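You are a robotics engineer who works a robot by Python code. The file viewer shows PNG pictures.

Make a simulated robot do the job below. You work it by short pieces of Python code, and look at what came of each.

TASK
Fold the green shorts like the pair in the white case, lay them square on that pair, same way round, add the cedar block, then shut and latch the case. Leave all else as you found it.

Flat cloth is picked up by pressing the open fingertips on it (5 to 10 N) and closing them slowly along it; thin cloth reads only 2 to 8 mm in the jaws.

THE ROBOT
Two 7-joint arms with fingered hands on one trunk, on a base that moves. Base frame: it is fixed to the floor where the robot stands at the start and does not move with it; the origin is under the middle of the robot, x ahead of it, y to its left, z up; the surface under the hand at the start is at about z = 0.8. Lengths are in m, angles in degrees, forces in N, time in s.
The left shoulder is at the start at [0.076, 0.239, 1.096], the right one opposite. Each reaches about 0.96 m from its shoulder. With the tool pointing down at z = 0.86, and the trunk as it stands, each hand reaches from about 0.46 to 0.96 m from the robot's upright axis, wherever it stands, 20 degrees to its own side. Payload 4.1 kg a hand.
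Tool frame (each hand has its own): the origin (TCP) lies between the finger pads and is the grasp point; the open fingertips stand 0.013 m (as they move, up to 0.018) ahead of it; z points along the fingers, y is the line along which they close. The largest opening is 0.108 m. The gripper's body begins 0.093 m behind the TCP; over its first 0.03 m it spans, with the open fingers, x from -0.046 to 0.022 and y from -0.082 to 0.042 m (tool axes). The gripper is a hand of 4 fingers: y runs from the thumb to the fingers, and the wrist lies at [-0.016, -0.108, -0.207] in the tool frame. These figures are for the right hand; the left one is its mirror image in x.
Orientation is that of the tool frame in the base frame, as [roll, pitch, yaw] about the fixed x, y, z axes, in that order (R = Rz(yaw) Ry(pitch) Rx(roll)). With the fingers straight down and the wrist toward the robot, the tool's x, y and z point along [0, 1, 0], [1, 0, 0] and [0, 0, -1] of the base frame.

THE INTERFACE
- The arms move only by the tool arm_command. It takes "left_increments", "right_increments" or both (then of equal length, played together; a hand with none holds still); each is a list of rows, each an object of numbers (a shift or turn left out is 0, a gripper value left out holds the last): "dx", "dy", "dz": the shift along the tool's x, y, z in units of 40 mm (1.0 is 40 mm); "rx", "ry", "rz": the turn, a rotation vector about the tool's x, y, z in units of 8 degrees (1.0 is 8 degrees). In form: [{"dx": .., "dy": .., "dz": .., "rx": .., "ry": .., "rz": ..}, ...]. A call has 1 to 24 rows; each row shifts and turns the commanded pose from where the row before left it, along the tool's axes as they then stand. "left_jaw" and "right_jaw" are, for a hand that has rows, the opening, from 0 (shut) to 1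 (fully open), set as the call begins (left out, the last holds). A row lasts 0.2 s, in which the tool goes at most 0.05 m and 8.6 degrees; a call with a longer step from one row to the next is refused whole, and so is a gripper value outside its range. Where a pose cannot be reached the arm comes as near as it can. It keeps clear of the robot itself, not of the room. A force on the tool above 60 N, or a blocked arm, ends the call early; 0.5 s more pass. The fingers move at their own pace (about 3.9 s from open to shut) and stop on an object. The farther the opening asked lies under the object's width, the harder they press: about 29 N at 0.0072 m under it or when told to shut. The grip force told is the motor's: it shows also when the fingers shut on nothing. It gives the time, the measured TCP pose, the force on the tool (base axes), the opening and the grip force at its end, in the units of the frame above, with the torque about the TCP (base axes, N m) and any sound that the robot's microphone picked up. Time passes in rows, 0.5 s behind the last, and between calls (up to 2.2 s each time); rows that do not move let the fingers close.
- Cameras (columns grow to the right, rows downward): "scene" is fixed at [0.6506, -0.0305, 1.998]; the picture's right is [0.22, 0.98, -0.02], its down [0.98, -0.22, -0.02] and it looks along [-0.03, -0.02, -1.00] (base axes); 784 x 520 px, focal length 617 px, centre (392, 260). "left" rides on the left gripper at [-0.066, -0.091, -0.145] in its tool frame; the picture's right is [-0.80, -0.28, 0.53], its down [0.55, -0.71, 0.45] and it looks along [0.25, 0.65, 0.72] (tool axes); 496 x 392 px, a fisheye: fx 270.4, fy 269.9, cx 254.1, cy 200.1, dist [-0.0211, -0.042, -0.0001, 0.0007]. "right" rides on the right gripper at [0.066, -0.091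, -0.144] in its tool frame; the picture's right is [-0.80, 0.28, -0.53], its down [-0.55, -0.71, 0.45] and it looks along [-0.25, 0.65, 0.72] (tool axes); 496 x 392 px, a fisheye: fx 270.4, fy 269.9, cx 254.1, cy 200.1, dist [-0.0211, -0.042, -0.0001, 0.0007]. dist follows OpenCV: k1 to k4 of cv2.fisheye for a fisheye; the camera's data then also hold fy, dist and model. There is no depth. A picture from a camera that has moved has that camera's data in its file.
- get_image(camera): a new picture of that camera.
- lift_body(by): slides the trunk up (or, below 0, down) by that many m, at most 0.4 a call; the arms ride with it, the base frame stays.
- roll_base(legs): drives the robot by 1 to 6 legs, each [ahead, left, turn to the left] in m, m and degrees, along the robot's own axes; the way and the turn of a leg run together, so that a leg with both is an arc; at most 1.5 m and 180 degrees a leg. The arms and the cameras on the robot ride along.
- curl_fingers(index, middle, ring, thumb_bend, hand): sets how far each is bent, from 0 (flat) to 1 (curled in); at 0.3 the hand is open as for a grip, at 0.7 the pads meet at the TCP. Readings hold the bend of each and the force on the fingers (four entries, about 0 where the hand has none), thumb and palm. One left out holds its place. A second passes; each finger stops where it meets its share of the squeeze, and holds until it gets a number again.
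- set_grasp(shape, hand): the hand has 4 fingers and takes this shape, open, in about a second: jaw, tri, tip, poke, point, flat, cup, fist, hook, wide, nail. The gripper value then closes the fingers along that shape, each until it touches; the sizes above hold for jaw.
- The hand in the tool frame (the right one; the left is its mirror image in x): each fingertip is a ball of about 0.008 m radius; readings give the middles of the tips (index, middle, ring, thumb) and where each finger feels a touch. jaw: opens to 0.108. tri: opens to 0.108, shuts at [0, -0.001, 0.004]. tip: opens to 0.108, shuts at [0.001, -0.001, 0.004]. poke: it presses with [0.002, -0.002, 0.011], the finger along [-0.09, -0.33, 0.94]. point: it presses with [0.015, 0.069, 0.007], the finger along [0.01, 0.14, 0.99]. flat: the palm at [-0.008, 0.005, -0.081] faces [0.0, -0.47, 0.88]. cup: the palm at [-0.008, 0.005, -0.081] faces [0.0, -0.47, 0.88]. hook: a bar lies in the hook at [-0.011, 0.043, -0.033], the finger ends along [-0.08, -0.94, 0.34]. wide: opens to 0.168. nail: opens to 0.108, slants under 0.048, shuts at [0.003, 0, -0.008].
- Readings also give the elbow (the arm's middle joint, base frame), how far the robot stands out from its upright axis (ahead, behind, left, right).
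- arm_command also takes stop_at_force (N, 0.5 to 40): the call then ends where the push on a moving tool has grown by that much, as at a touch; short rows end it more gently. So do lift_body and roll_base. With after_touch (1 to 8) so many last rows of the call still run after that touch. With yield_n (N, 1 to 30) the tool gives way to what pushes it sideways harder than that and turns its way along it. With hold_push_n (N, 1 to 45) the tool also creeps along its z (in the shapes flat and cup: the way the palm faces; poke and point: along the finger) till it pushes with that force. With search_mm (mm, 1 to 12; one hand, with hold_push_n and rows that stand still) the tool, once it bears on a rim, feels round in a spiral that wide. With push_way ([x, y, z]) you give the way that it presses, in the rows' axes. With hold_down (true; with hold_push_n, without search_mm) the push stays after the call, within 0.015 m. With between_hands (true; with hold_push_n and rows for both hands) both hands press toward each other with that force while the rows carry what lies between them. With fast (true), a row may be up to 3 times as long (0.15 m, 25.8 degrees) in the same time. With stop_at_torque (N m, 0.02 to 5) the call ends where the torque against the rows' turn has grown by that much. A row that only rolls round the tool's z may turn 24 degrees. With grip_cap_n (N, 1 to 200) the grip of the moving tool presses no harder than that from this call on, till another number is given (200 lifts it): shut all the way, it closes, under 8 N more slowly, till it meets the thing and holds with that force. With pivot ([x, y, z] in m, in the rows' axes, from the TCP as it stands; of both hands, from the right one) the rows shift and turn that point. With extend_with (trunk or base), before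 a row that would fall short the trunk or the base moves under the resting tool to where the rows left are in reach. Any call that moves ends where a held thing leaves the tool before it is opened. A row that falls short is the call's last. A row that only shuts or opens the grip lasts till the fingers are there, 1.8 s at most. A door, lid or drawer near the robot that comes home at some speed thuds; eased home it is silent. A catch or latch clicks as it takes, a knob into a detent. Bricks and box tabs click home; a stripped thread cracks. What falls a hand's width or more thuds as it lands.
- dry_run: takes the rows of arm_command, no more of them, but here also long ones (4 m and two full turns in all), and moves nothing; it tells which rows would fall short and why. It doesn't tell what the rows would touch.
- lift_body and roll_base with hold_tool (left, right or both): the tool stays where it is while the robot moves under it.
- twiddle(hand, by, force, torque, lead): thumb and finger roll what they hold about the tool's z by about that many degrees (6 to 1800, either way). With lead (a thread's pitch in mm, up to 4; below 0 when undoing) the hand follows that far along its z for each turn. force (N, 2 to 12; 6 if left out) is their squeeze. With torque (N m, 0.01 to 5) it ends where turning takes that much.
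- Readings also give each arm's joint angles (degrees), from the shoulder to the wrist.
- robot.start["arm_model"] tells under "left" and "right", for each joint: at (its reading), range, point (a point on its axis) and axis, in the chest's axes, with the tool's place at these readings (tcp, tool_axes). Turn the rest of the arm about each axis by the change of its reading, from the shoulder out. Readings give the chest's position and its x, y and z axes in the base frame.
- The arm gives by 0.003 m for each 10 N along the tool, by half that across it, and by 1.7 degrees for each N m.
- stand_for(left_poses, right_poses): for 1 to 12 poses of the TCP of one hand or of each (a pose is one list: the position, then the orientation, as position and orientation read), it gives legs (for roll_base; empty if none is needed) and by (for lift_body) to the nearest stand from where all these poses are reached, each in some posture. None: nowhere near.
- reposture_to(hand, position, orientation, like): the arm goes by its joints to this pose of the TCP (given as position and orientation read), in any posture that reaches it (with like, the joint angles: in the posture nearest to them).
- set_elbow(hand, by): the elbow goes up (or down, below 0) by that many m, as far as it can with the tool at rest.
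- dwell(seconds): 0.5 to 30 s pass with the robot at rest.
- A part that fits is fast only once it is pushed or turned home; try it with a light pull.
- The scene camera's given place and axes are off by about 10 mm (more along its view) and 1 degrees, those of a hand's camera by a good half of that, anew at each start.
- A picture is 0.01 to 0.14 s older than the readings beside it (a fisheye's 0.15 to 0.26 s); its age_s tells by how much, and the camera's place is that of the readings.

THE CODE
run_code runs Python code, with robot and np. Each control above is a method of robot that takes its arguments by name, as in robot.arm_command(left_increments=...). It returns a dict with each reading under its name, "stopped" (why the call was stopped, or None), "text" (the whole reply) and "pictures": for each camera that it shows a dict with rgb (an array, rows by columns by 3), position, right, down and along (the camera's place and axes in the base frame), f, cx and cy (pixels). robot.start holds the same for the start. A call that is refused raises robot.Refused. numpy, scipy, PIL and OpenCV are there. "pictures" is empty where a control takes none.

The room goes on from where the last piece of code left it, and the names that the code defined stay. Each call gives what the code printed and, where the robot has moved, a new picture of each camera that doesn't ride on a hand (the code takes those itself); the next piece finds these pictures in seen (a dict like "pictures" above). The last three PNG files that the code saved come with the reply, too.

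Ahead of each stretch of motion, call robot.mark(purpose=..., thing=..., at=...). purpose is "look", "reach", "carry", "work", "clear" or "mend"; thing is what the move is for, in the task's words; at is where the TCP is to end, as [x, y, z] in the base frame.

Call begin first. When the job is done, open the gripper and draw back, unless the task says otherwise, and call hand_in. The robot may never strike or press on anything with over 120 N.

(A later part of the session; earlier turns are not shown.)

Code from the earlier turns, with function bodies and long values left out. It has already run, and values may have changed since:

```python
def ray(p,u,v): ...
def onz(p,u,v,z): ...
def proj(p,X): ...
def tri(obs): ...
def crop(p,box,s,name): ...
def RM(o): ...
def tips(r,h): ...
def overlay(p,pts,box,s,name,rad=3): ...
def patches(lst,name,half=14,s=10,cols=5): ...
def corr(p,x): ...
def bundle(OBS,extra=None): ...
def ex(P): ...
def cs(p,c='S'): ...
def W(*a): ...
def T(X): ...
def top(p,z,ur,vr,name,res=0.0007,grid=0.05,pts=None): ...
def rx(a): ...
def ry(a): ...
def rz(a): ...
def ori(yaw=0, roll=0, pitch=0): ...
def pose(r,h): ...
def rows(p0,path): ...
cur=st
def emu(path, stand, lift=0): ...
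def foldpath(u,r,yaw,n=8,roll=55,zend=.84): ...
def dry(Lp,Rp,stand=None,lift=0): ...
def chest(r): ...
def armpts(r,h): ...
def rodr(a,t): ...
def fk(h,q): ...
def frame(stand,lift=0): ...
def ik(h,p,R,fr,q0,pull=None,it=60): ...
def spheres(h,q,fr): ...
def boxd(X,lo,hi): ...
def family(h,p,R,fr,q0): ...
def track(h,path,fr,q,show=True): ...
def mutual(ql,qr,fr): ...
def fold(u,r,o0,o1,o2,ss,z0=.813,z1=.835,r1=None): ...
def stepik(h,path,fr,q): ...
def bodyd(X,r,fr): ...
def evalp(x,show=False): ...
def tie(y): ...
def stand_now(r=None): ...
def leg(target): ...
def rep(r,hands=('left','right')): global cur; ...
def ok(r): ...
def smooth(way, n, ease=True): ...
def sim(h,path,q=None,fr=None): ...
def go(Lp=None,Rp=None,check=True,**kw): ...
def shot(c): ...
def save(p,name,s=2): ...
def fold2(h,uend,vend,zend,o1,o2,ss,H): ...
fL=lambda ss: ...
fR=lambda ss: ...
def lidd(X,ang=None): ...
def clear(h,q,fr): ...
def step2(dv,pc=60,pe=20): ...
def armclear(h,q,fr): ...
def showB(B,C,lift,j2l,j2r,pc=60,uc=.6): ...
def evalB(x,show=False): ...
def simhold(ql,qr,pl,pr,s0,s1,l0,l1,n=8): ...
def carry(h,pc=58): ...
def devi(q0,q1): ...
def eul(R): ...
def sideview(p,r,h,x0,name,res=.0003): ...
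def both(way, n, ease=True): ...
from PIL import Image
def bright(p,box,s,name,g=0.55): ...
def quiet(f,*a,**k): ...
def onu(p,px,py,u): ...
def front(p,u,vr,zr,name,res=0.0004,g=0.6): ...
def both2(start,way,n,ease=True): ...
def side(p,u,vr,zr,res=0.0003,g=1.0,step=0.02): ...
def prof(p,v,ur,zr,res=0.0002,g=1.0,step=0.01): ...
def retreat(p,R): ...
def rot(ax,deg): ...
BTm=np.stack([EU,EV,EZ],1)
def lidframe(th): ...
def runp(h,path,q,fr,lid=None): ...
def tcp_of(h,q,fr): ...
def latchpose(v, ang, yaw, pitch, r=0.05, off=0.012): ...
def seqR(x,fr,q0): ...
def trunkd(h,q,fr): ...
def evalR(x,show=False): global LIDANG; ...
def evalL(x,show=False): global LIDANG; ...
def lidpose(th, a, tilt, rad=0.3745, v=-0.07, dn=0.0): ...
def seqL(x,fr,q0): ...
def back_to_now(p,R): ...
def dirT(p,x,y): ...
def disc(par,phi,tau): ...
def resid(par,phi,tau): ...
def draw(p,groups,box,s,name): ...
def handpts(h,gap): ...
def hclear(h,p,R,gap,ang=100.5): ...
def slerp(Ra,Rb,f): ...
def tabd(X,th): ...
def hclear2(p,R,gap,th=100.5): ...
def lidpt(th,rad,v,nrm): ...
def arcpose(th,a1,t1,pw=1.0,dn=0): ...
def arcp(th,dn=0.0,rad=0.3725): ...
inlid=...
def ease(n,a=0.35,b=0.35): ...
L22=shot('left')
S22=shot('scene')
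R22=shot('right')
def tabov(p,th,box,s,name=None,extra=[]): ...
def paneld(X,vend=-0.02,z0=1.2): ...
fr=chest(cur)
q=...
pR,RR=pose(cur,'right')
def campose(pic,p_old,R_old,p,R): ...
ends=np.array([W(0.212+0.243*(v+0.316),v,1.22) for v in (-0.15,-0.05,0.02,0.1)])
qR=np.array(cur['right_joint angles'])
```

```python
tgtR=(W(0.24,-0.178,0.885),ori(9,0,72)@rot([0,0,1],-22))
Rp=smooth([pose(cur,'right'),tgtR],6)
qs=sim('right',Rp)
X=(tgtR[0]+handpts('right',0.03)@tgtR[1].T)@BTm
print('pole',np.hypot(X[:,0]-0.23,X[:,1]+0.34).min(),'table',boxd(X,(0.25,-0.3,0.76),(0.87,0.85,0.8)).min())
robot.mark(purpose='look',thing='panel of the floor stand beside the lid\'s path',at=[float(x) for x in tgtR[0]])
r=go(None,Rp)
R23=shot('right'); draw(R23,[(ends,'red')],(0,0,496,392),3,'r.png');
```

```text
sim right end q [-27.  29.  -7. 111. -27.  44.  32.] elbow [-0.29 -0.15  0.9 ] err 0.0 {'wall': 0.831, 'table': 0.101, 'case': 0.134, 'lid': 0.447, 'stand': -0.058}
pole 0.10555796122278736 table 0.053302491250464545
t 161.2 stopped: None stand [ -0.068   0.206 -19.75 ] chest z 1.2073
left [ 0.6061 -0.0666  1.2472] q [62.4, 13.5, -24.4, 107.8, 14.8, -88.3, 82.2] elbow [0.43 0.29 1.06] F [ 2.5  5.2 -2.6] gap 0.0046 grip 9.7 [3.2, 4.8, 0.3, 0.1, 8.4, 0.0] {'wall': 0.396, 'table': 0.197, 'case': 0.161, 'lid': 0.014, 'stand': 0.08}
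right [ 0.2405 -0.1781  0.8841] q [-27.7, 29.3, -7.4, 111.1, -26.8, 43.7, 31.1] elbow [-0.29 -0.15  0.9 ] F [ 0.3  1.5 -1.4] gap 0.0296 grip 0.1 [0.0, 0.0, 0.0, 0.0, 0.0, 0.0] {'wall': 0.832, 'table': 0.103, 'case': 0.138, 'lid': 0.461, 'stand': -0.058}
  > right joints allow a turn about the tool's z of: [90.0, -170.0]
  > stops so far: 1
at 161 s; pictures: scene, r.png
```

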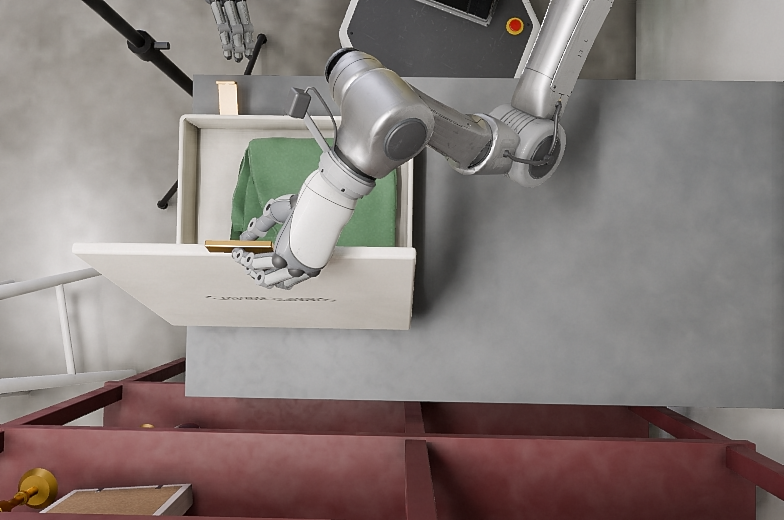

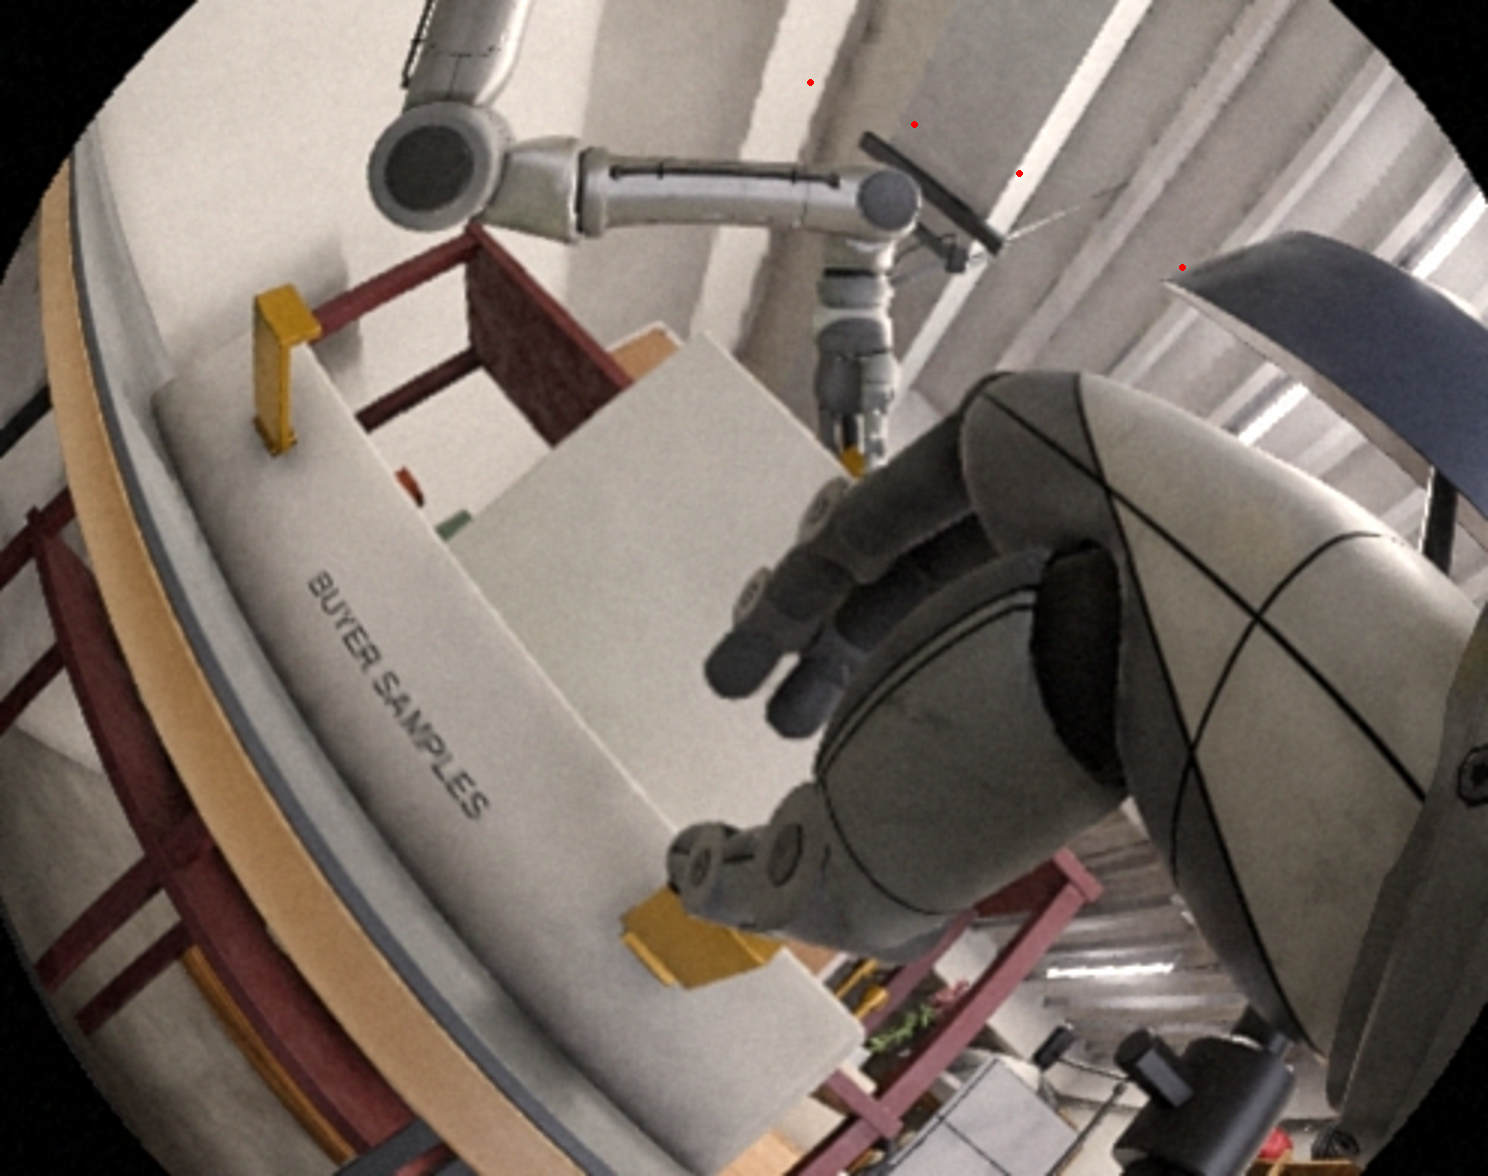

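```python
ths=72+(14-72)*ease(18)
Lp=[arcp(t,rad=np.interp(t,[50,72],[0.3712,0.3725])) for t in ths]
qs=sim('left',Lp)
robot.mark(purpose='work',thing='lid of the white case',at=[float(x) for x in arcp(0)[0]])
r=go(Lp,None); LIDANG=14
L24=shot('left'); S24=shot('scene'); R24=shot('right')
print([inlid(x,14).tolist() for x in tips(cur,'left')], cur['left_ft_torque'])
tabov(L24,13.5,(0,0,496,392),2,'l.png'); tabov(R24,13.5,(0,0,496,392),2,'r.png');
```

```text
sim left end q [ 35.  14. -73. 123. -35. -80.  76.] elbow [0.32 0.37 0.91] err 0.0 {'wall': 0.392, 'table': 0.038, 'case': 0.086, 'lid': 0.008, 'stand': 0.006}
t 165.3 stopped: None stand [ -0.068   0.206 -19.75 ] chest z 1.2077
left [ 0.3587 -0.0753  0.9897] q [34.8, 14.3, -73.5, 122.8, -37.0, -78.9, 76.7] elbow [0.32 0.37 0.9 ] F [-4.9  6.2  0.2] gap 0.0082 grip 9.9 [5.8, 14.6, 0.0, 0.0, 18.5, 0.0] {'wall': 0.391, 'table': 0.038, 'case': 0.089, 'lid': 0.269, 'stand': 0.125}
right [ 0.2399 -0.1787  0.8846] q [-27.5, 29.4, -7.4, 110.8, -26.8, 43.6, 31.2] elbow [-0.29 -0.15  0.9 ] F [ 0.5  1.3 -1.7] gap 0.0296 grip 0.1 [0.0, 0.0, 0.1, 0.0, 0.1, 0.1] {'wall': 0.831, 'table': 0.103, 'case': 0.138, 'lid': 0.462, 'stand': -0.058}
  > left joints allow a turn about the tool's z of: [170.0, -40.0]
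  > stops so far: 1
[[0.3699, -0.0864, 0.0178], [0.3556, -0.076, 0.0209], [0.3459, -0.0581, 0.0222], [0.375, -0.0681, -0.0063]] [-0.83, -0.71, 0.0]
at 165 s; pictures: scene, l.png, r.png
```

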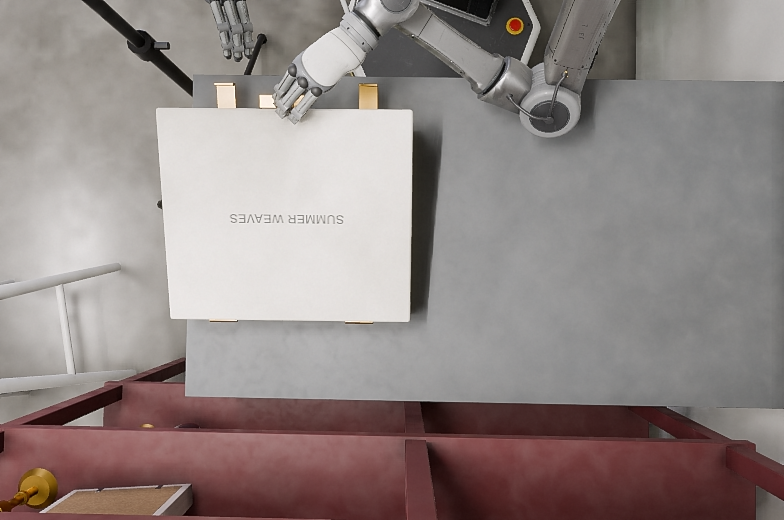

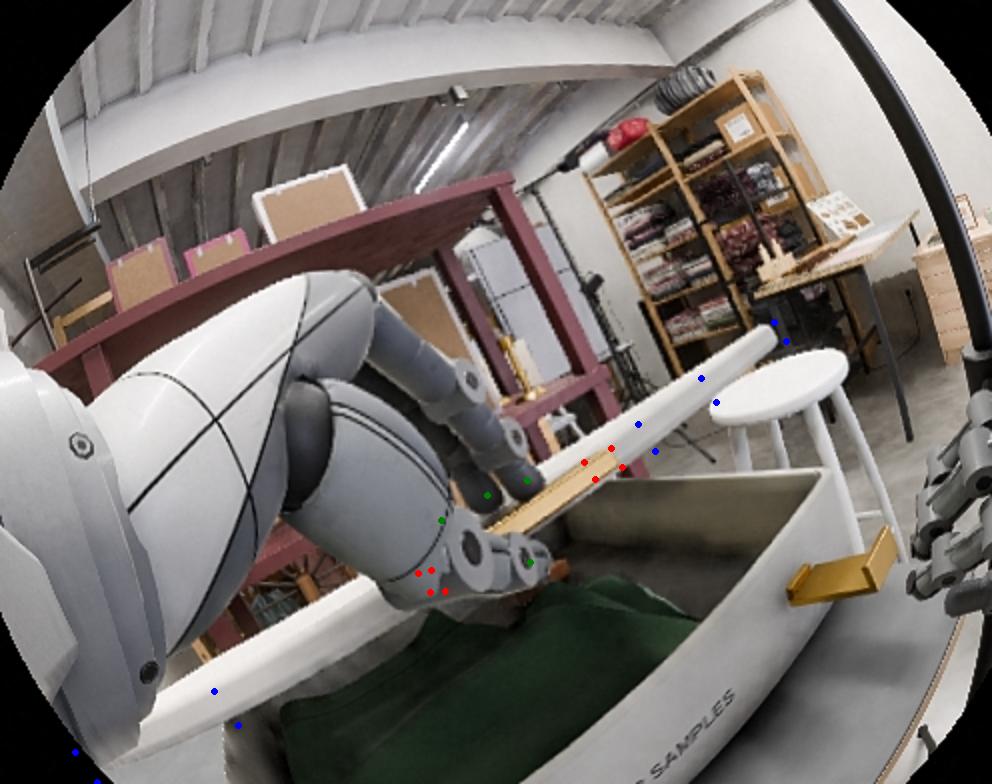

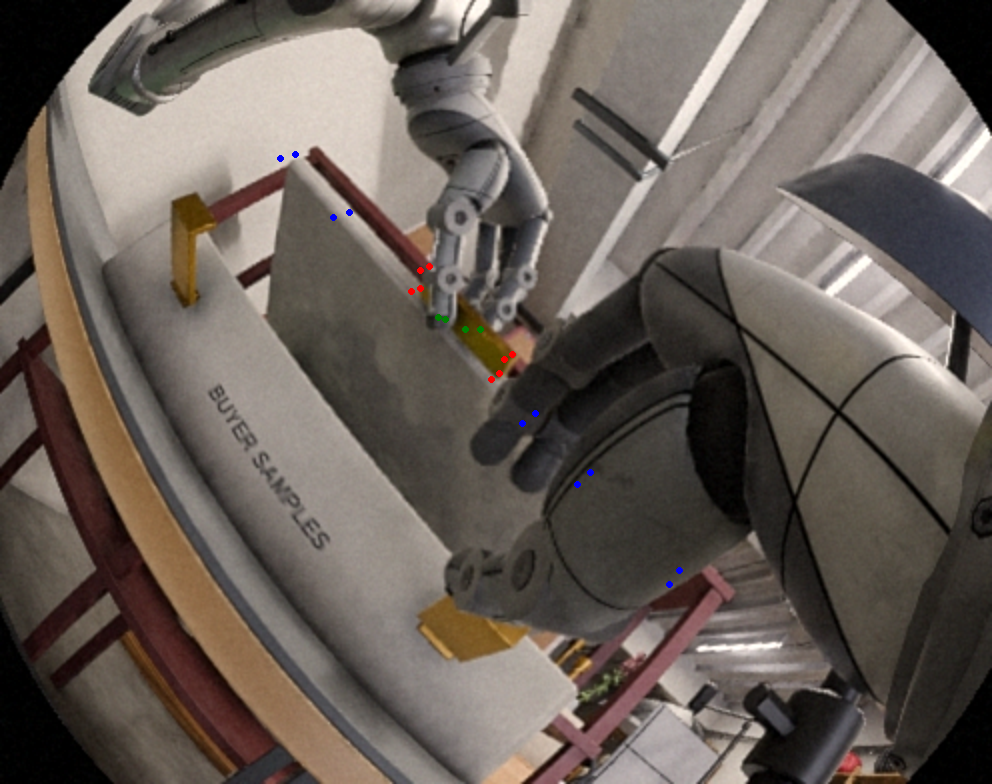

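```python
def arcq(th):
    f=(14-th)/14
    return lidpose(th,42.6-1.5*f,-36.8-4*f,rad=0.3712+0.0015*f,v=-0.07+0.004*f)
ths=[12.5,10.5,8.3,6.2,4.4,3.0,2.0,1.3,0.8,0.5]
Lp=[arcq(t) for t in ths]
qs=sim('left',Lp)
print(T(arcq(14)[0]),T(pose(cur,'left')[0]), mutual(qs[-1],np.array(cur['right_joint angles']),chest(cur)))
r=go(Lp,None,grip_cap_n=5); LIDANG=0
L25=shot('left'); S25=shot('scene'); R25=shot('right')
print([inlid(x,0).tolist() for x in tips(cur,'left')], cur['left_ft_torque'])
save(L25,'l.png'); save(R25,'r.png')
```

```text
sim left end q [ 30.  16. -82. 110. -53. -73.  84.] elbow [0.3  0.4  0.89] err 0.0002 {'wall': 0.39, 'table': 0.023, 'case': 0.035, 'lid': -0.004, 'stand': 0.136}
[ 0.3609 -0.0745  0.9866] [ 0.3587 -0.0753  0.9897] 0.127
t 167.6 stopped: None stand [ -0.068   0.206 -19.75 ] chest z 1.2079
left [ 0.3458 -0.072   0.9023] q [30.4, 16.1, -82.1, 111.0, -52.7, -73.7, 83.2] elbow [0.3  0.4  0.89] F [-2.3 -3.3  3.2] gap 0.0072 grip 4.8 [3.4, 15.4, 0.0, 0.0, 13.4, 0.0] {'wall': 0.391, 'table': 0.023, 'case': 0.04, 'lid': 0.008, 'stand': 0.214}
right [ 0.2396 -0.1789  0.8846] q [-27.6, 29.3, -7.4, 110.9, -26.8, 43.6, 31.2] elbow [-0.29 -0.15  0.9 ] F [ 0.1  1.1 -1.6] gap 0.0296 grip 0.1 [0.1, 0.0, 0.0, 0.1, 0.0, 0.0] {'wall': 0.832, 'table': 0.104, 'case': 0.139, 'lid': 0.153, 'stand': -0.058}
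  > left joints allow a turn about the tool's z of: [150.0, -50.0]
  > stops so far: 1
[[0.3666, -0.0842, 0.0191], [0.3502, -0.0761, 0.0222], [0.3435, -0.0554, 0.0232], [0.3751, -0.063, -0.0047]] [-0.5, -0.37, -0.17]
at 168 s; pictures: scene, l.png, r.png
```

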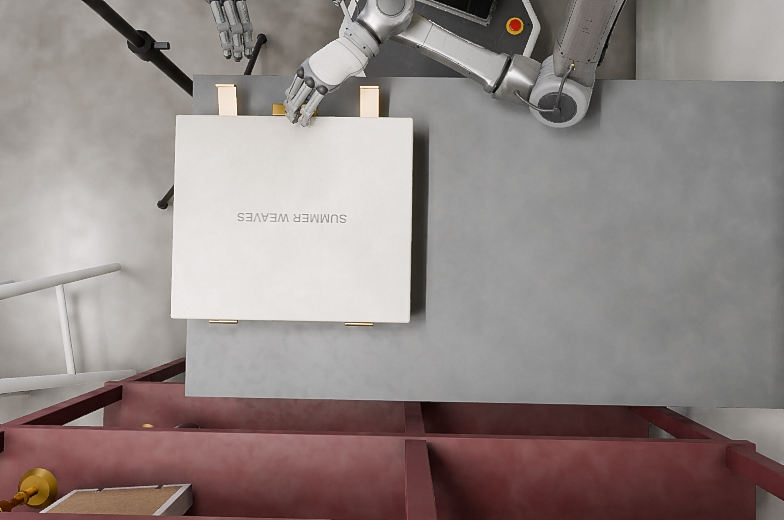

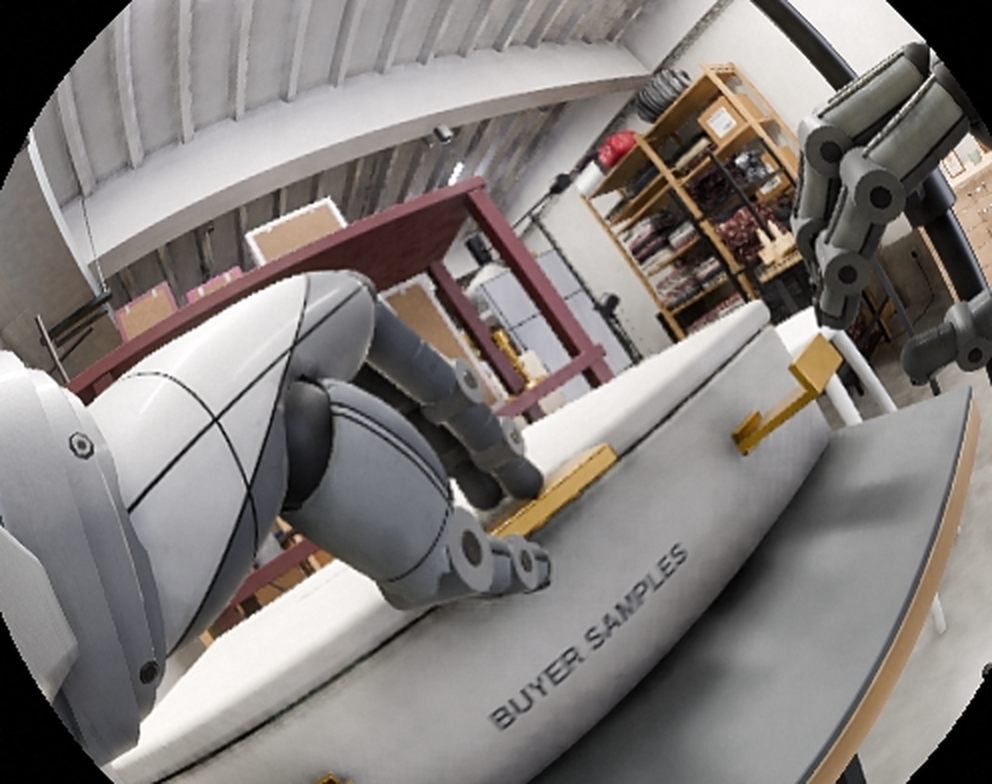

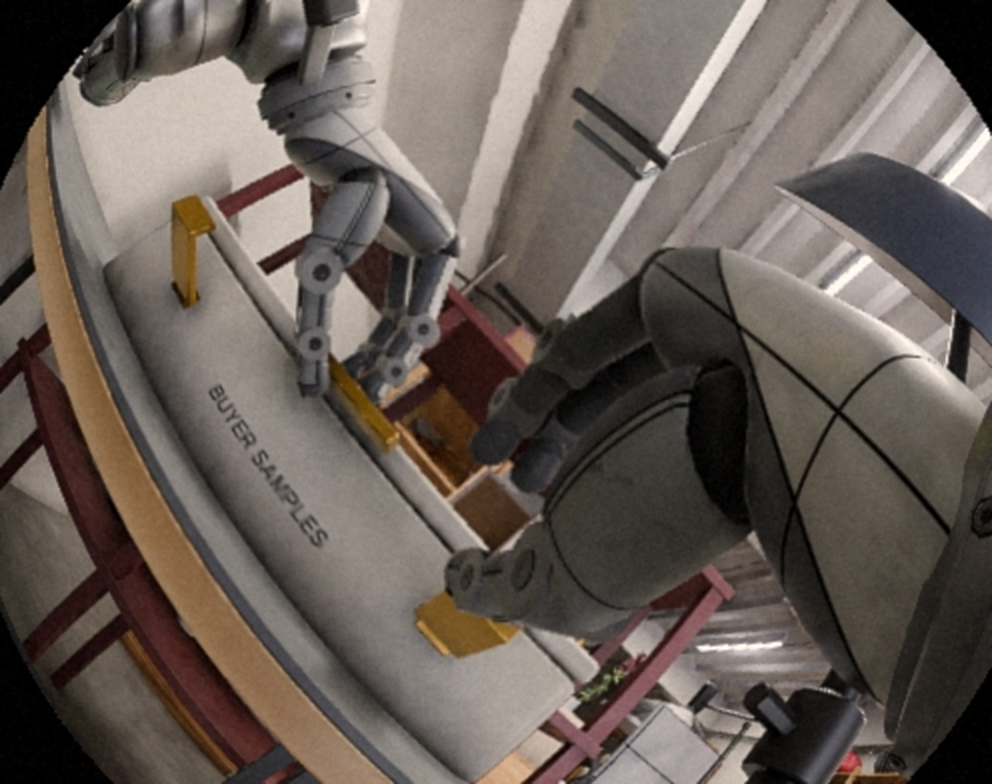

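```python
def mask_top(p,z,name): top(p,z,(0.25,0.40),(-0.31,0.16),name,res=0.0003,grid=0.02)
mask_top(S25,0.875,'t.png')
a=prof(L25,-0.187,(0.26,0.40),(0.80,0.93)); b=prof(L24,-0.187,(0.26,0.40),(0.80,0.93))
Image.fromarray(np.hstack([a,b])).save('p.png')
a=prof(R25,0.034,(0.26,0.40),(0.80,0.93)); b=prof(R22,0.035,(0.26,0.40),(0.80,0.93))
Image.fromarray(np.hstack([a,b])).save('q.png')
print(T(np.array(L25['position'])),T(np.array(R25['position'])))
```

```text
[ 0.167  -0.0046  0.9297] [ 0.0673 -0.1822  0.8304]
at 168 s; pictures: t.png, p.png, q.png
```

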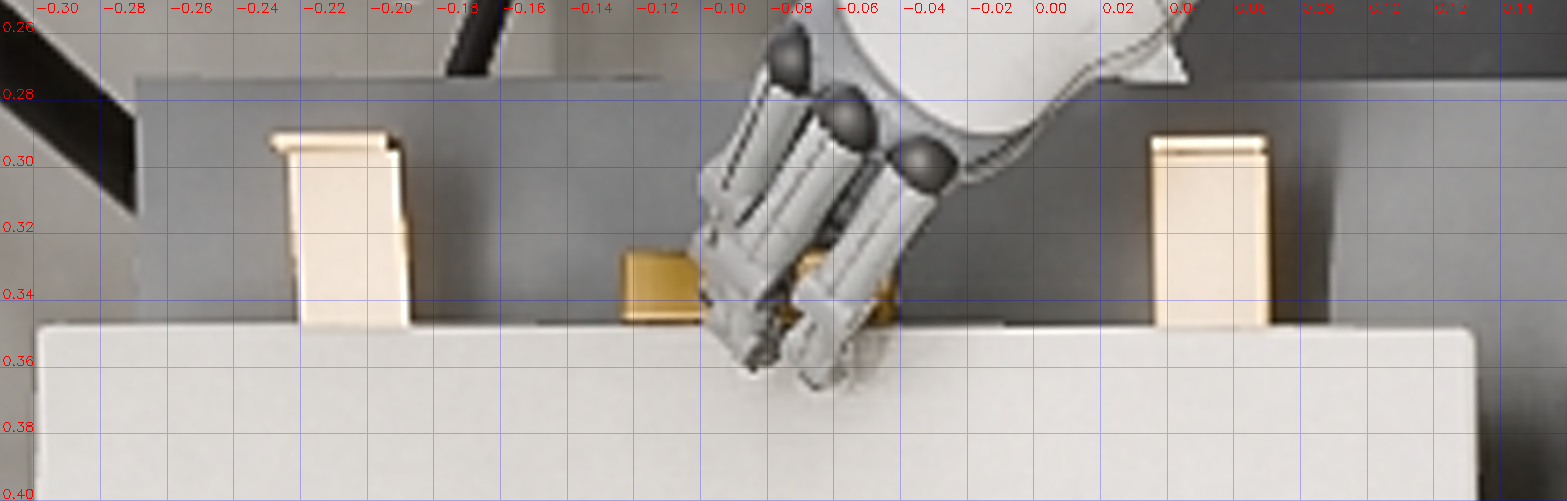

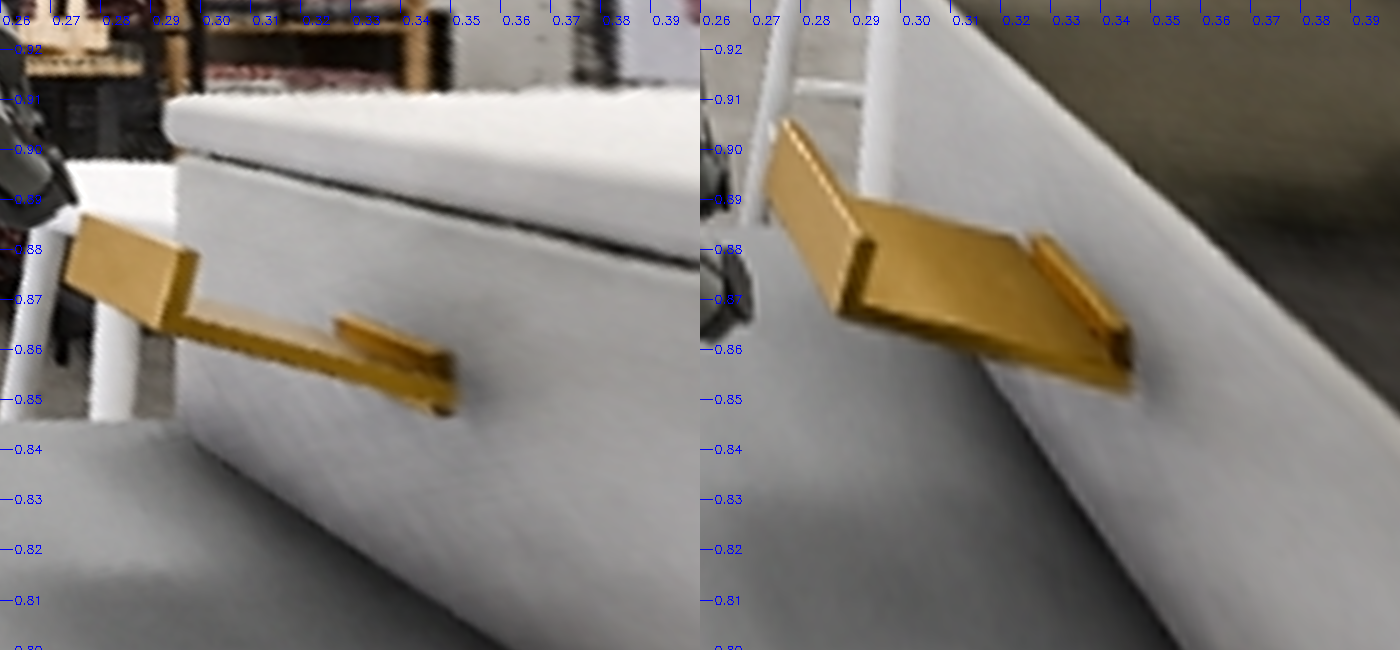

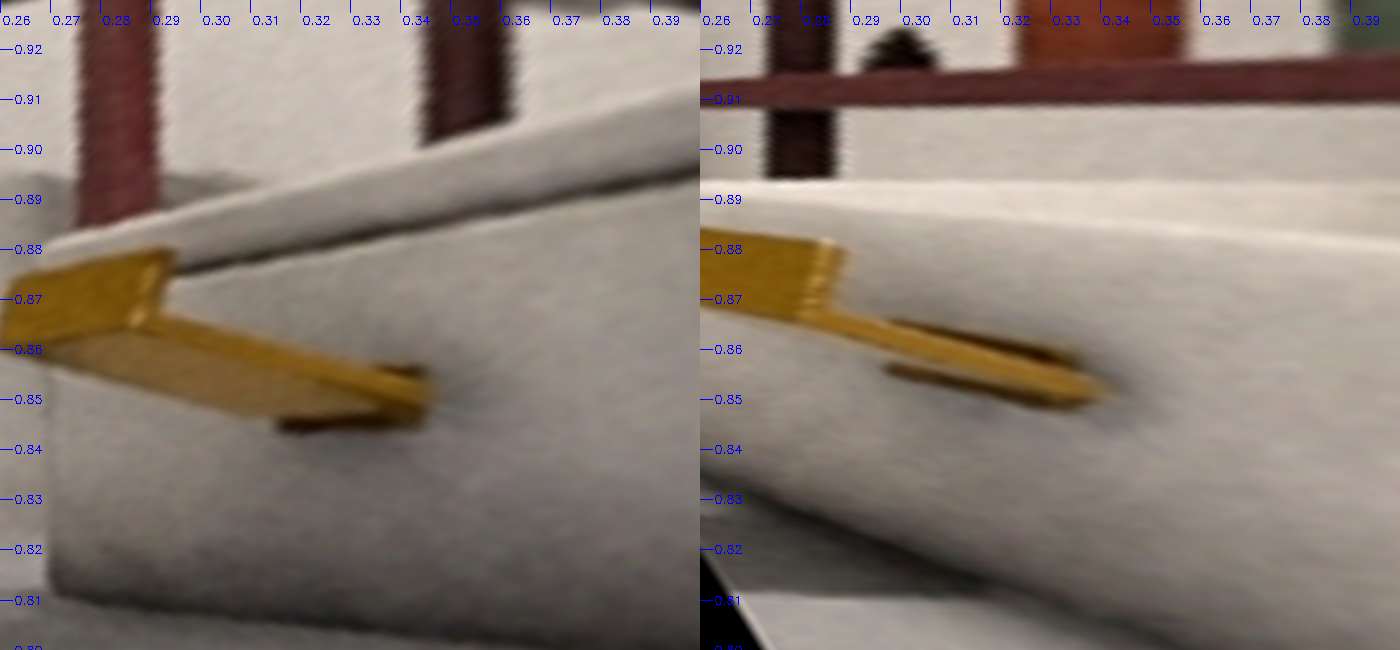

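```python
LH=np.array([0.349,0.852]); VRL,VLL=-0.209,0.052
robot.mark(purpose='reach',thing='right latch of the white case',at=[float(x) for x in W(0.30,VRL,0.845)])
r=robot.set_grasp(shape='poke',hand='right'); rep(r)
print(cur['right_fingertips'],cur['right_bend'])
R26=shot('right'); L26=shot('left'); save(R26,'r.png'); draw(L26,[],(330,0,496,230),5,'l.png');
```

```text
t 169.2 stopped: None stand [ -0.068   0.206 -19.75 ] chest z 1.2078
left [ 0.3458 -0.072   0.9023] q [30.4, 16.1, -82.1, 111.0, -52.6, -73.8, 83.2] elbow [0.3  0.4  0.89] F [-2.7 -3.   3. ] gap 0.0072 grip 5.1 [3.3, 15.5, 0.0, 0.1, 13.7, 0.1] {'wall': 0.391, 'table': 0.023, 'case': 0.039, 'lid': 0.025, 'stand': 0.215}
right [ 0.2398 -0.1792  0.8843] q [-27.5, 29.3, -7.4, 110.9, -26.8, 43.6, 31.2] elbow [-0.29 -0.15  0.9 ] F [-0.1  1.3 -1.6] gap 0.0 grip 0.1 [0.1, 0.0, 0.1, 0.0, 0.0, 0.1] {'wall': 0.832, 'table': 0.104, 'case': 0.139, 'lid': 0.135, 'stand': -0.058}
  > stops so far: 1
[[0.0018, 0.0059, 0.0045], [-0.0104, -0.004, -0.0465], [-0.0267, -0.0067, -0.0564], [0.0063, -0.0007, -0.0425]] [0.68, 0.91, 0.93, 1.0]
at 169 s; pictures: scene, r.png, l.png
```

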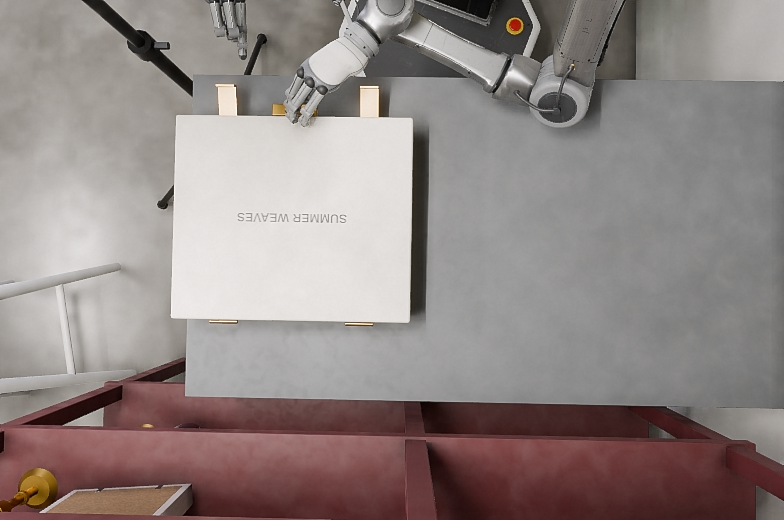

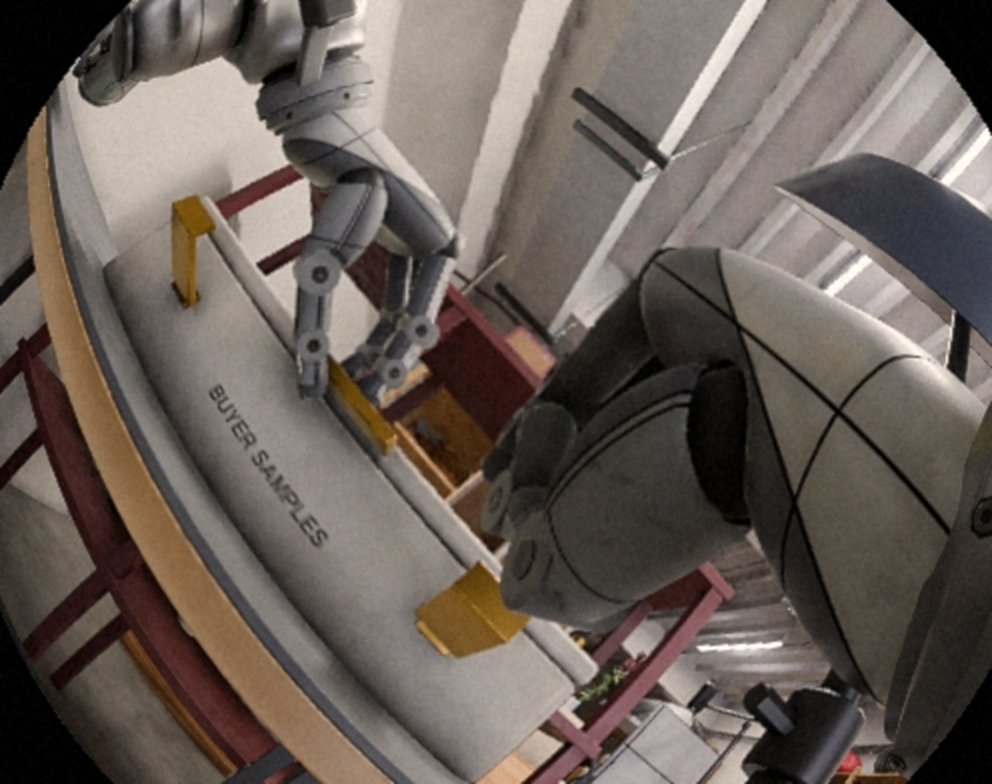

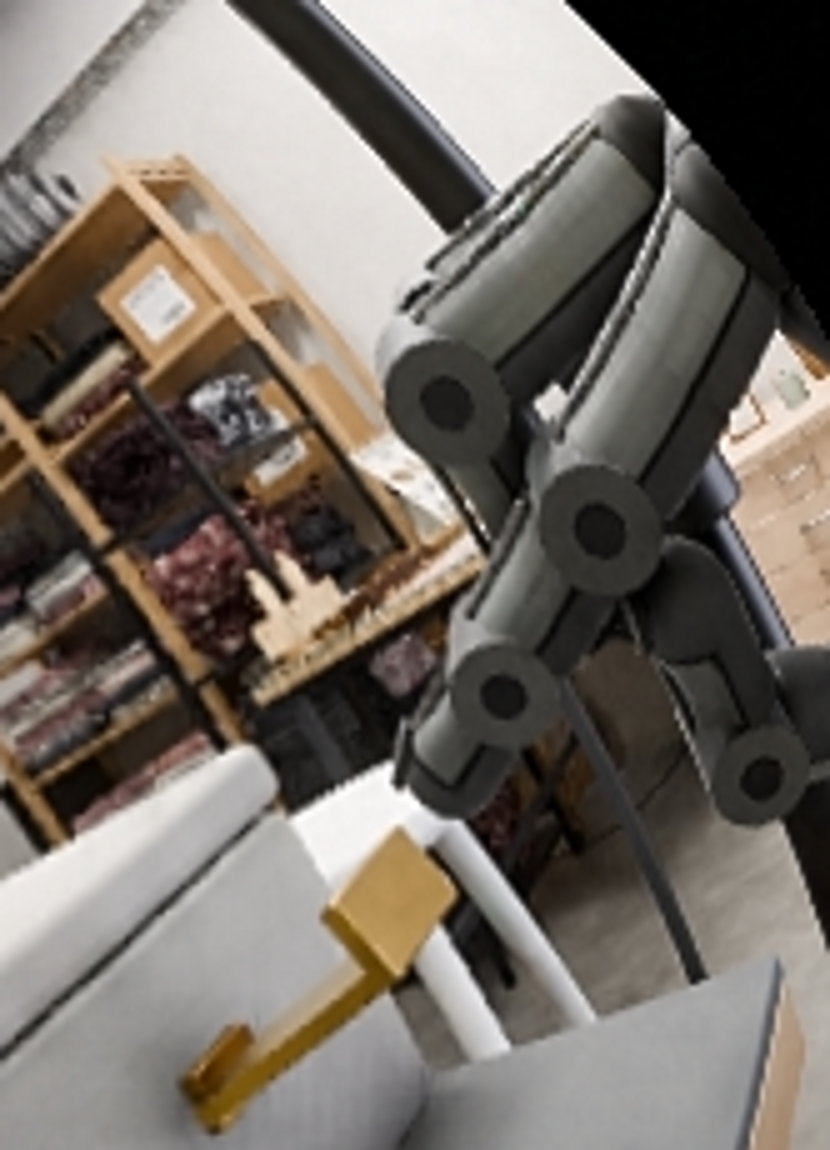

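```python
BALL=np.array([0.0018,0.0059,0.0045])
def pk(u,v,z,R): return (W(u,v,z)-R@BALL,R)
def ballnow(): return T(np.array(tips(cur,'right')[0]))
def latchball(phi,rc=0.049,off=0.010):
    t=np.radians(phi); return LH+rc*np.array([-np.cos(t),np.sin(t)])+off*np.array([-np.sin(t),-np.cos(t)])
oR1=ori(9,0,72)@rot([0,0,1],-22)
p0,R0_=pose(cur,'left'); oPr=ori(-55,0,5); PR=(0.425,-0.075)
Lp=[(p0,R0_)]*3+list(smooth([(p0,R0_),(p0+W(-0.02,0.008,0.004),R0_),(p0+W(-0.022,0.01,0.04),ori(-45,0,40)),(W(0.375,-0.068,0.962),ori(-50,0,20)),(W(PR[0]-0.003,PR[1],0.938),ori(-54,0,7)),(W(*PR,0.922),oPr)],17))
Rp=[pose(cur,'right')]*8+list(smooth([pose(cur,'right'),pk(0.262,-0.203,0.853,oR1),pk(0.296,VRL,0.843,oR1)],12))
qsL=sim('left',Lp); qsR=sim('right',Rp); fr=chest(cur)
th_local=np.array([0.001,-0.02,0.003])
for (p,R),a,b in zip(Lp,qsL,qsR):
    X=(p+handpts('left',0.025)@R.T)@BTm; tb=T(p+R@th_local)
    print(np.round(T(p),3),'thumb-tab %.3f'%(tabd(tb[None,:],0)[0]-0.008),'lid %.3f'%np.min(lidd(X,0)),np.round(a),'el z %.3f'%spheres('left',a,fr)[0][4][2],'mut',mutual(a,b,fr))
print(np.round(qsR[-1]),np.round(spheres('right',qsR[-1],fr)[0],2)[[4,11,12,13,15,16]].tolist())
```

```text
sim left end q [ 48.  17. -58. 115.  22. -86.  49.] elbow [0.39 0.35 0.98] err 0.0002 {'wall': 0.391, 'table': 0.019, 'case': 0.036, 'lid': 0.022, 'stand': 0.046}
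sim right end q [-17.  29.  -9.  97. -25.  47.  29.] elbow [-0.23 -0.17  0.88] err 0.0001 {'wall': 0.832, 'table': 0.039, 'case': 0.081, 'lid': 0.08, 'stand': -0.058}
[ 0.346 -0.072  0.902] thumb-tab -0.001 lid 0.002 [ 30.  16. -82. 111. -52. -73.  84.] el z 0.889 mut 0.127
[ 0.346 -0.072  0.902] thumb-tab -0.001 lid 0.002 [ 30.  16. -82. 111. -52. -73.  84.] el z 0.889 mut 0.127
[ 0.346 -0.072  0.902] thumb-tab -0.001 lid 0.002 [ 30.  16. -82. 111. -52. -73.  84.] el z 0.889 mut 0.127
[ 0.337 -0.069  0.903] thumb-tab -0.001 lid 0.002 [ 30.  16. -83. 112. -53. -74.  83.] el z 0.886 mut 0.131
[ 0.328 -0.065  0.905] thumb-tab 0.001 lid 0.004 [ 29.  16. -83. 113. -54. -75.  82.] el z 0.884 mut 0.135
[ 0.325 -0.063  0.909] thumb-tab 0.002 lid 0.008 [ 29.  16. -83. 114. -52. -76.  80.] el z 0.884 mut 0.139
[ 0.324 -0.063  0.921] thumb-tab 0.004 lid 0.013 [ 30.  16. -82. 118. -47. -77.  76.] el z 0.888 mut 0.144
[ 0.324 -0.062  0.937] thumb-tab 0.016 lid 0.020 [ 32.  15. -80. 122. -41. -80.  71.] el z 0.893 mut 0.15
[ 0.324 -0.062  0.945] thumb-tab 0.024 lid 0.027 [ 33.  15. -79. 124. -34. -82.  68.] el z 0.898 mut 0.157
[ 0.33  -0.063  0.951] thumb-tab 0.029 lid 0.031 [ 35.  14. -76. 126. -28. -85.  65.] el z 0.905 mut 0.167
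[ 0.34  -0.064  0.956] thumb-tab 0.034 lid 0.032 [ 37.  14. -73. 127. -20. -86.  63.] el z 0.915 mut 0.18
[ 0.353 -0.065  0.959] thumb-tab 0.039 lid 0.036 [ 39.  15. -70. 127. -13. -88.  60.] el z 0.926 mut 0.193
[ 0.366 -0.067  0.962] thumb-tab 0.043 lid 0.040 [ 41.  15. -66. 127.  -5. -89.  59.] el z 0.937 mut 0.206
[ 0.378 -0.068  0.962] thumb-tab 0.046 lid 0.041 [ 43.  15. -64. 126.   2. -89.  57.] el z 0.948 mut 0.216
[ 0.392 -0.071  0.958] thumb-tab 0.049 lid 0.039 [ 45.  16. -61. 123.   8. -89.  55.] el z 0.958 mut 0.223
[ 0.406 -0.073  0.952] thumb-tab 0.053 lid 0.034 [ 46.  17. -59. 121.  13. -88.  53.] el z 0.966 mut 0.227
[ 0.417 -0.074  0.945] thumb-tab 0.057 lid 0.027 [ 47.  17. -58. 119.  17. -87.  52.] el z 0.973 mut 0.227
[ 0.422 -0.075  0.938] thumb-tab 0.058 lid 0.021 [ 48.  17. -57. 117.  21. -87.  50.] el z 0.977 mut 0.223
[ 0.424 -0.075  0.93 ] thumb-tab 0.057 lid 0.013 [ 48.  17. -58. 116.  22. -86.  49.] el z 0.977 mut 0.217
[ 0.425 -0.075  0.922] thumb-tab 0.055 lid 0.005 [ 48.  17. -58. 115.  22. -86.  49.] el z 0.976 mut 0.211
[-17.  29.  -9.  97. -25.  47.  29.] [[-0.23, -0.17, 0.88], [0.07, -0.26, 0.77], [0.08, -0.3, 0.81], [0.13, -0.28, 0.83], [0.18, -0.25, 0.85], [0.23, -0.23, 0.87]]
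at 169 s; pictures: none, as the robot has not moved
```

```python
def pokepts():
    P_=[(x,y,z) for x in (-0.051,0.025) for y,z in ((0.044,-0.06),(0.044,-0.09),(-0.03,-0.07),(-0.059,-0.1),(0.02,-0.12),(-0.082,-0.125),(-0.01,-0.16),(-0.09,-0.16))]
    P_+=[(x,y,z) for x in (-0.038,-0.02,0.0) for y,z in ((0.044,-0.03),(0.01,-0.022),(-0.012,-0.04))]+[(x,y,z) for x in (-0.012,0.018) for y,z in ((-0.04,-0.025),(-0.059,-0.055))]
    return np.array(P_)
def poled(X): return float(min((np.hypot(X[:,0]-0.228,X[:,1]+0.35)-0.025).min(),boxd(X,(0.215,-0.35,0.87),(0.24,-0.30,0.915)).min()))
def rclear(p,R,q):
    X=(p+pokepts()@R.T)@BTm; P_,r_=spheres('right',q,fr)
    return 'pole %.3f/%.3f table %.3f case %.3f trunk %.3f'%(poled(X),(np.hypot(P_[:,0]-0.228,P_[:,1]+0.35)-0.025-r_).min(),boxd(X,(0.25,-0.3,0.76),(0.87,0.85,0.8)).min(),boxd(X,(0.345,-0.29,0.8),(0.72,0.135,0.902)).min(),trunkd('right',q,fr))
oR1=ori(-4,0,68)@rot([0,0,1],-10)
Lp=[(p0,R0_)]*3+list(smooth([(p0,R0_),(p0+W(-0.026,0.008,0.004),R0_),(p0+W(-0.027,0.01,0.04),ori(-45,0,40)),(W(0.375,-0.068,0.962),ori(-50,0,20)),(W(PR[0]-0.003,PR[1],0.938),ori(-54,0,7)),(W(*PR,0.920),oPr)],17))
Rp=[pose(cur,'right')]*8+list(smooth([pose(cur,'right'),pk(0.262,-0.2,0.853,slerp(pose(cur,'right')[1],oR1,0.8)),pk(0.296,VRL,0.843,oR1)],12))
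arcR=[pk(latchball(f)[0],VRL,latchball(f)[1],oR1) for f in (10,30,50,70,90)]
qsL=sim('left',Lp); qsR=sim('right',Rp+arcR)
for (p,R),q in list(zip(Rp+arcR,qsR))[8::2]+[(arcR[-1],qsR[-1])]: print(np.round(T(p),3),np.round(q),rclear(p,R,q))
print([round(float(tabd(T(p+R@th_local)[None,:],0)[0]-0.008),3) for p,R in Lp[:9]], min(mutual(a,b,fr) for a,b in zip(qsL,qsR)))
```

```text
sim left end q [ 48.  17. -58. 115.  22. -86.  48.] elbow [0.39 0.35 0.97] err 0.0002 {'wall': 0.391, 'table': 0.017, 'case': 0.036, 'lid': 0.022, 'stand': 0.047}
sim right end q [-18.  19.  -9. 113. -27.  17.  35.] elbow [-0.21 -0.12  0.85] err 0.0002 {'wall': 0.832, 'table': 0.042, 'case': 0.053, 'lid': 0.045, 'stand': -0.058}
[ 0.24  -0.181  0.881] [-27.  29.  -8. 110. -27.  43.  31.] pole 0.062/0.095 table 0.067 case 0.114 trunk 0.160
[ 0.242 -0.186  0.872] [-28.  26.  -7. 110. -26.  41.  31.] pole 0.061/0.093 table 0.060 case 0.113 trunk 0.150
[ 0.247 -0.193  0.861] [-28.  23.  -7. 109. -26.  38.  30.] pole 0.059/0.087 table 0.051 case 0.109 trunk 0.136
[ 0.254 -0.201  0.852] [-28.  20.  -7. 109. -25.  35.  30.] pole 0.056/0.081 table 0.040 case 0.102 trunk 0.121
[ 0.266 -0.207  0.845] [-27.  18.  -6. 108. -25.  32.  30.] pole 0.050/0.074 table 0.026 case 0.089 trunk 0.112
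[ 0.284 -0.21   0.841] [-25.  17.  -7. 107. -25.  30.  30.] pole 0.045/0.070 table 0.011 case 0.072 trunk 0.106
[ 0.293 -0.211  0.847] [-24.  17.  -7. 108. -25.  28.  31.] pole 0.042/0.069 table 0.017 case 0.063 trunk 0.106
[ 0.303 -0.211  0.88 ] [-22.  18.  -8. 112. -26.  22.  33.] pole 0.038/0.067 table 0.048 case 0.058 trunk 0.116
[ 0.333 -0.211  0.898] [-18.  19.  -9. 113. -27.  17.  35.] pole 0.036/0.062 table 0.061 case 0.032 trunk 0.121
[ 0.333 -0.211  0.898] [-18.  19.  -9. 113. -27.  17.  35.] pole 0.036/0.062 table 0.061 case 0.032 trunk 0.121
[-0.001, -0.001, -0.001, -0.001, 0.003, 0.008, 0.008, 0.016, 0.025] 0.127
at 169 s; pictures: none, as the robot has not moved
```

```python
Rp=[pose(cur,'right')]*8+list(smooth([pose(cur,'right'),pk(0.262,-0.2,0.856,slerp(pose(cur,'right')[1],oR1,0.8)),pk(0.295,VRL,0.847,oR1)],12))
robot.mark(purpose='reach',thing='lid and right latch of the white case',at=[float(x) for x in Rp[-1][0]])
r=go(Lp,Rp,left_jaw=0.24,grip_cap_n=200)
print(ballnow(),cur['right_shape'],cur['right_fingertips'])
R27=shot('right'); L27=shot('left'); S27=shot('scene'); save(R27,'r.png'); save(L27,'l.png'); crop(S27,(130,0,430,170),5,'c.png')
```

```text
t 175.5 stopped: None stand [ -0.068   0.206 -19.75 ] chest z 1.2083
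left [ 0.4286 -0.0737  0.9165] q [46.7, 15.3, -56.2, 114.1, 21.7, -87.7, 46.6] elbow [0.38 0.34 0.97] F [2.3 2.  2.9] gap 0.0273 grip 0.0 [0.0, 0.0, 0.0, 0.0, 4.9, 0.0] {'wall': 0.393, 'table': 0.097, 'case': 0.063, 'lid': 0.048, 'stand': 0.055}
right [ 0.2887 -0.211   0.8431] q [-24.6, 16.9, -6.8, 107.7, -24.8, 29.0, 29.9] elbow [-0.25 -0.08  0.86] F [ 1.5  0.6 -2.2] gap 0.0 grip 0.1 [0.1, 0.0, 0.0, 0.0, 0.0, 0.0] {'wall': 0.832, 'table': 0.048, 'case': 0.087, 'lid': 0.086, 'stand': -0.058}
  > left joints allow a turn about the tool's z of: [230.0, -50.0]
  > right joints allow a turn about the tool's z of: [40.0, -200.0]
  > stops so far: 1
[ 0.2909 -0.2092  0.8418] poke [[0.002, -0.0001, 0.0024], [-0.0098, -0.0038, -0.0512], [-0.0267, -0.0081, -0.0591], [0.0057, -0.0029, -0.0457]]
at 176 s; pictures: scene, r.png, l.png, c.png
```

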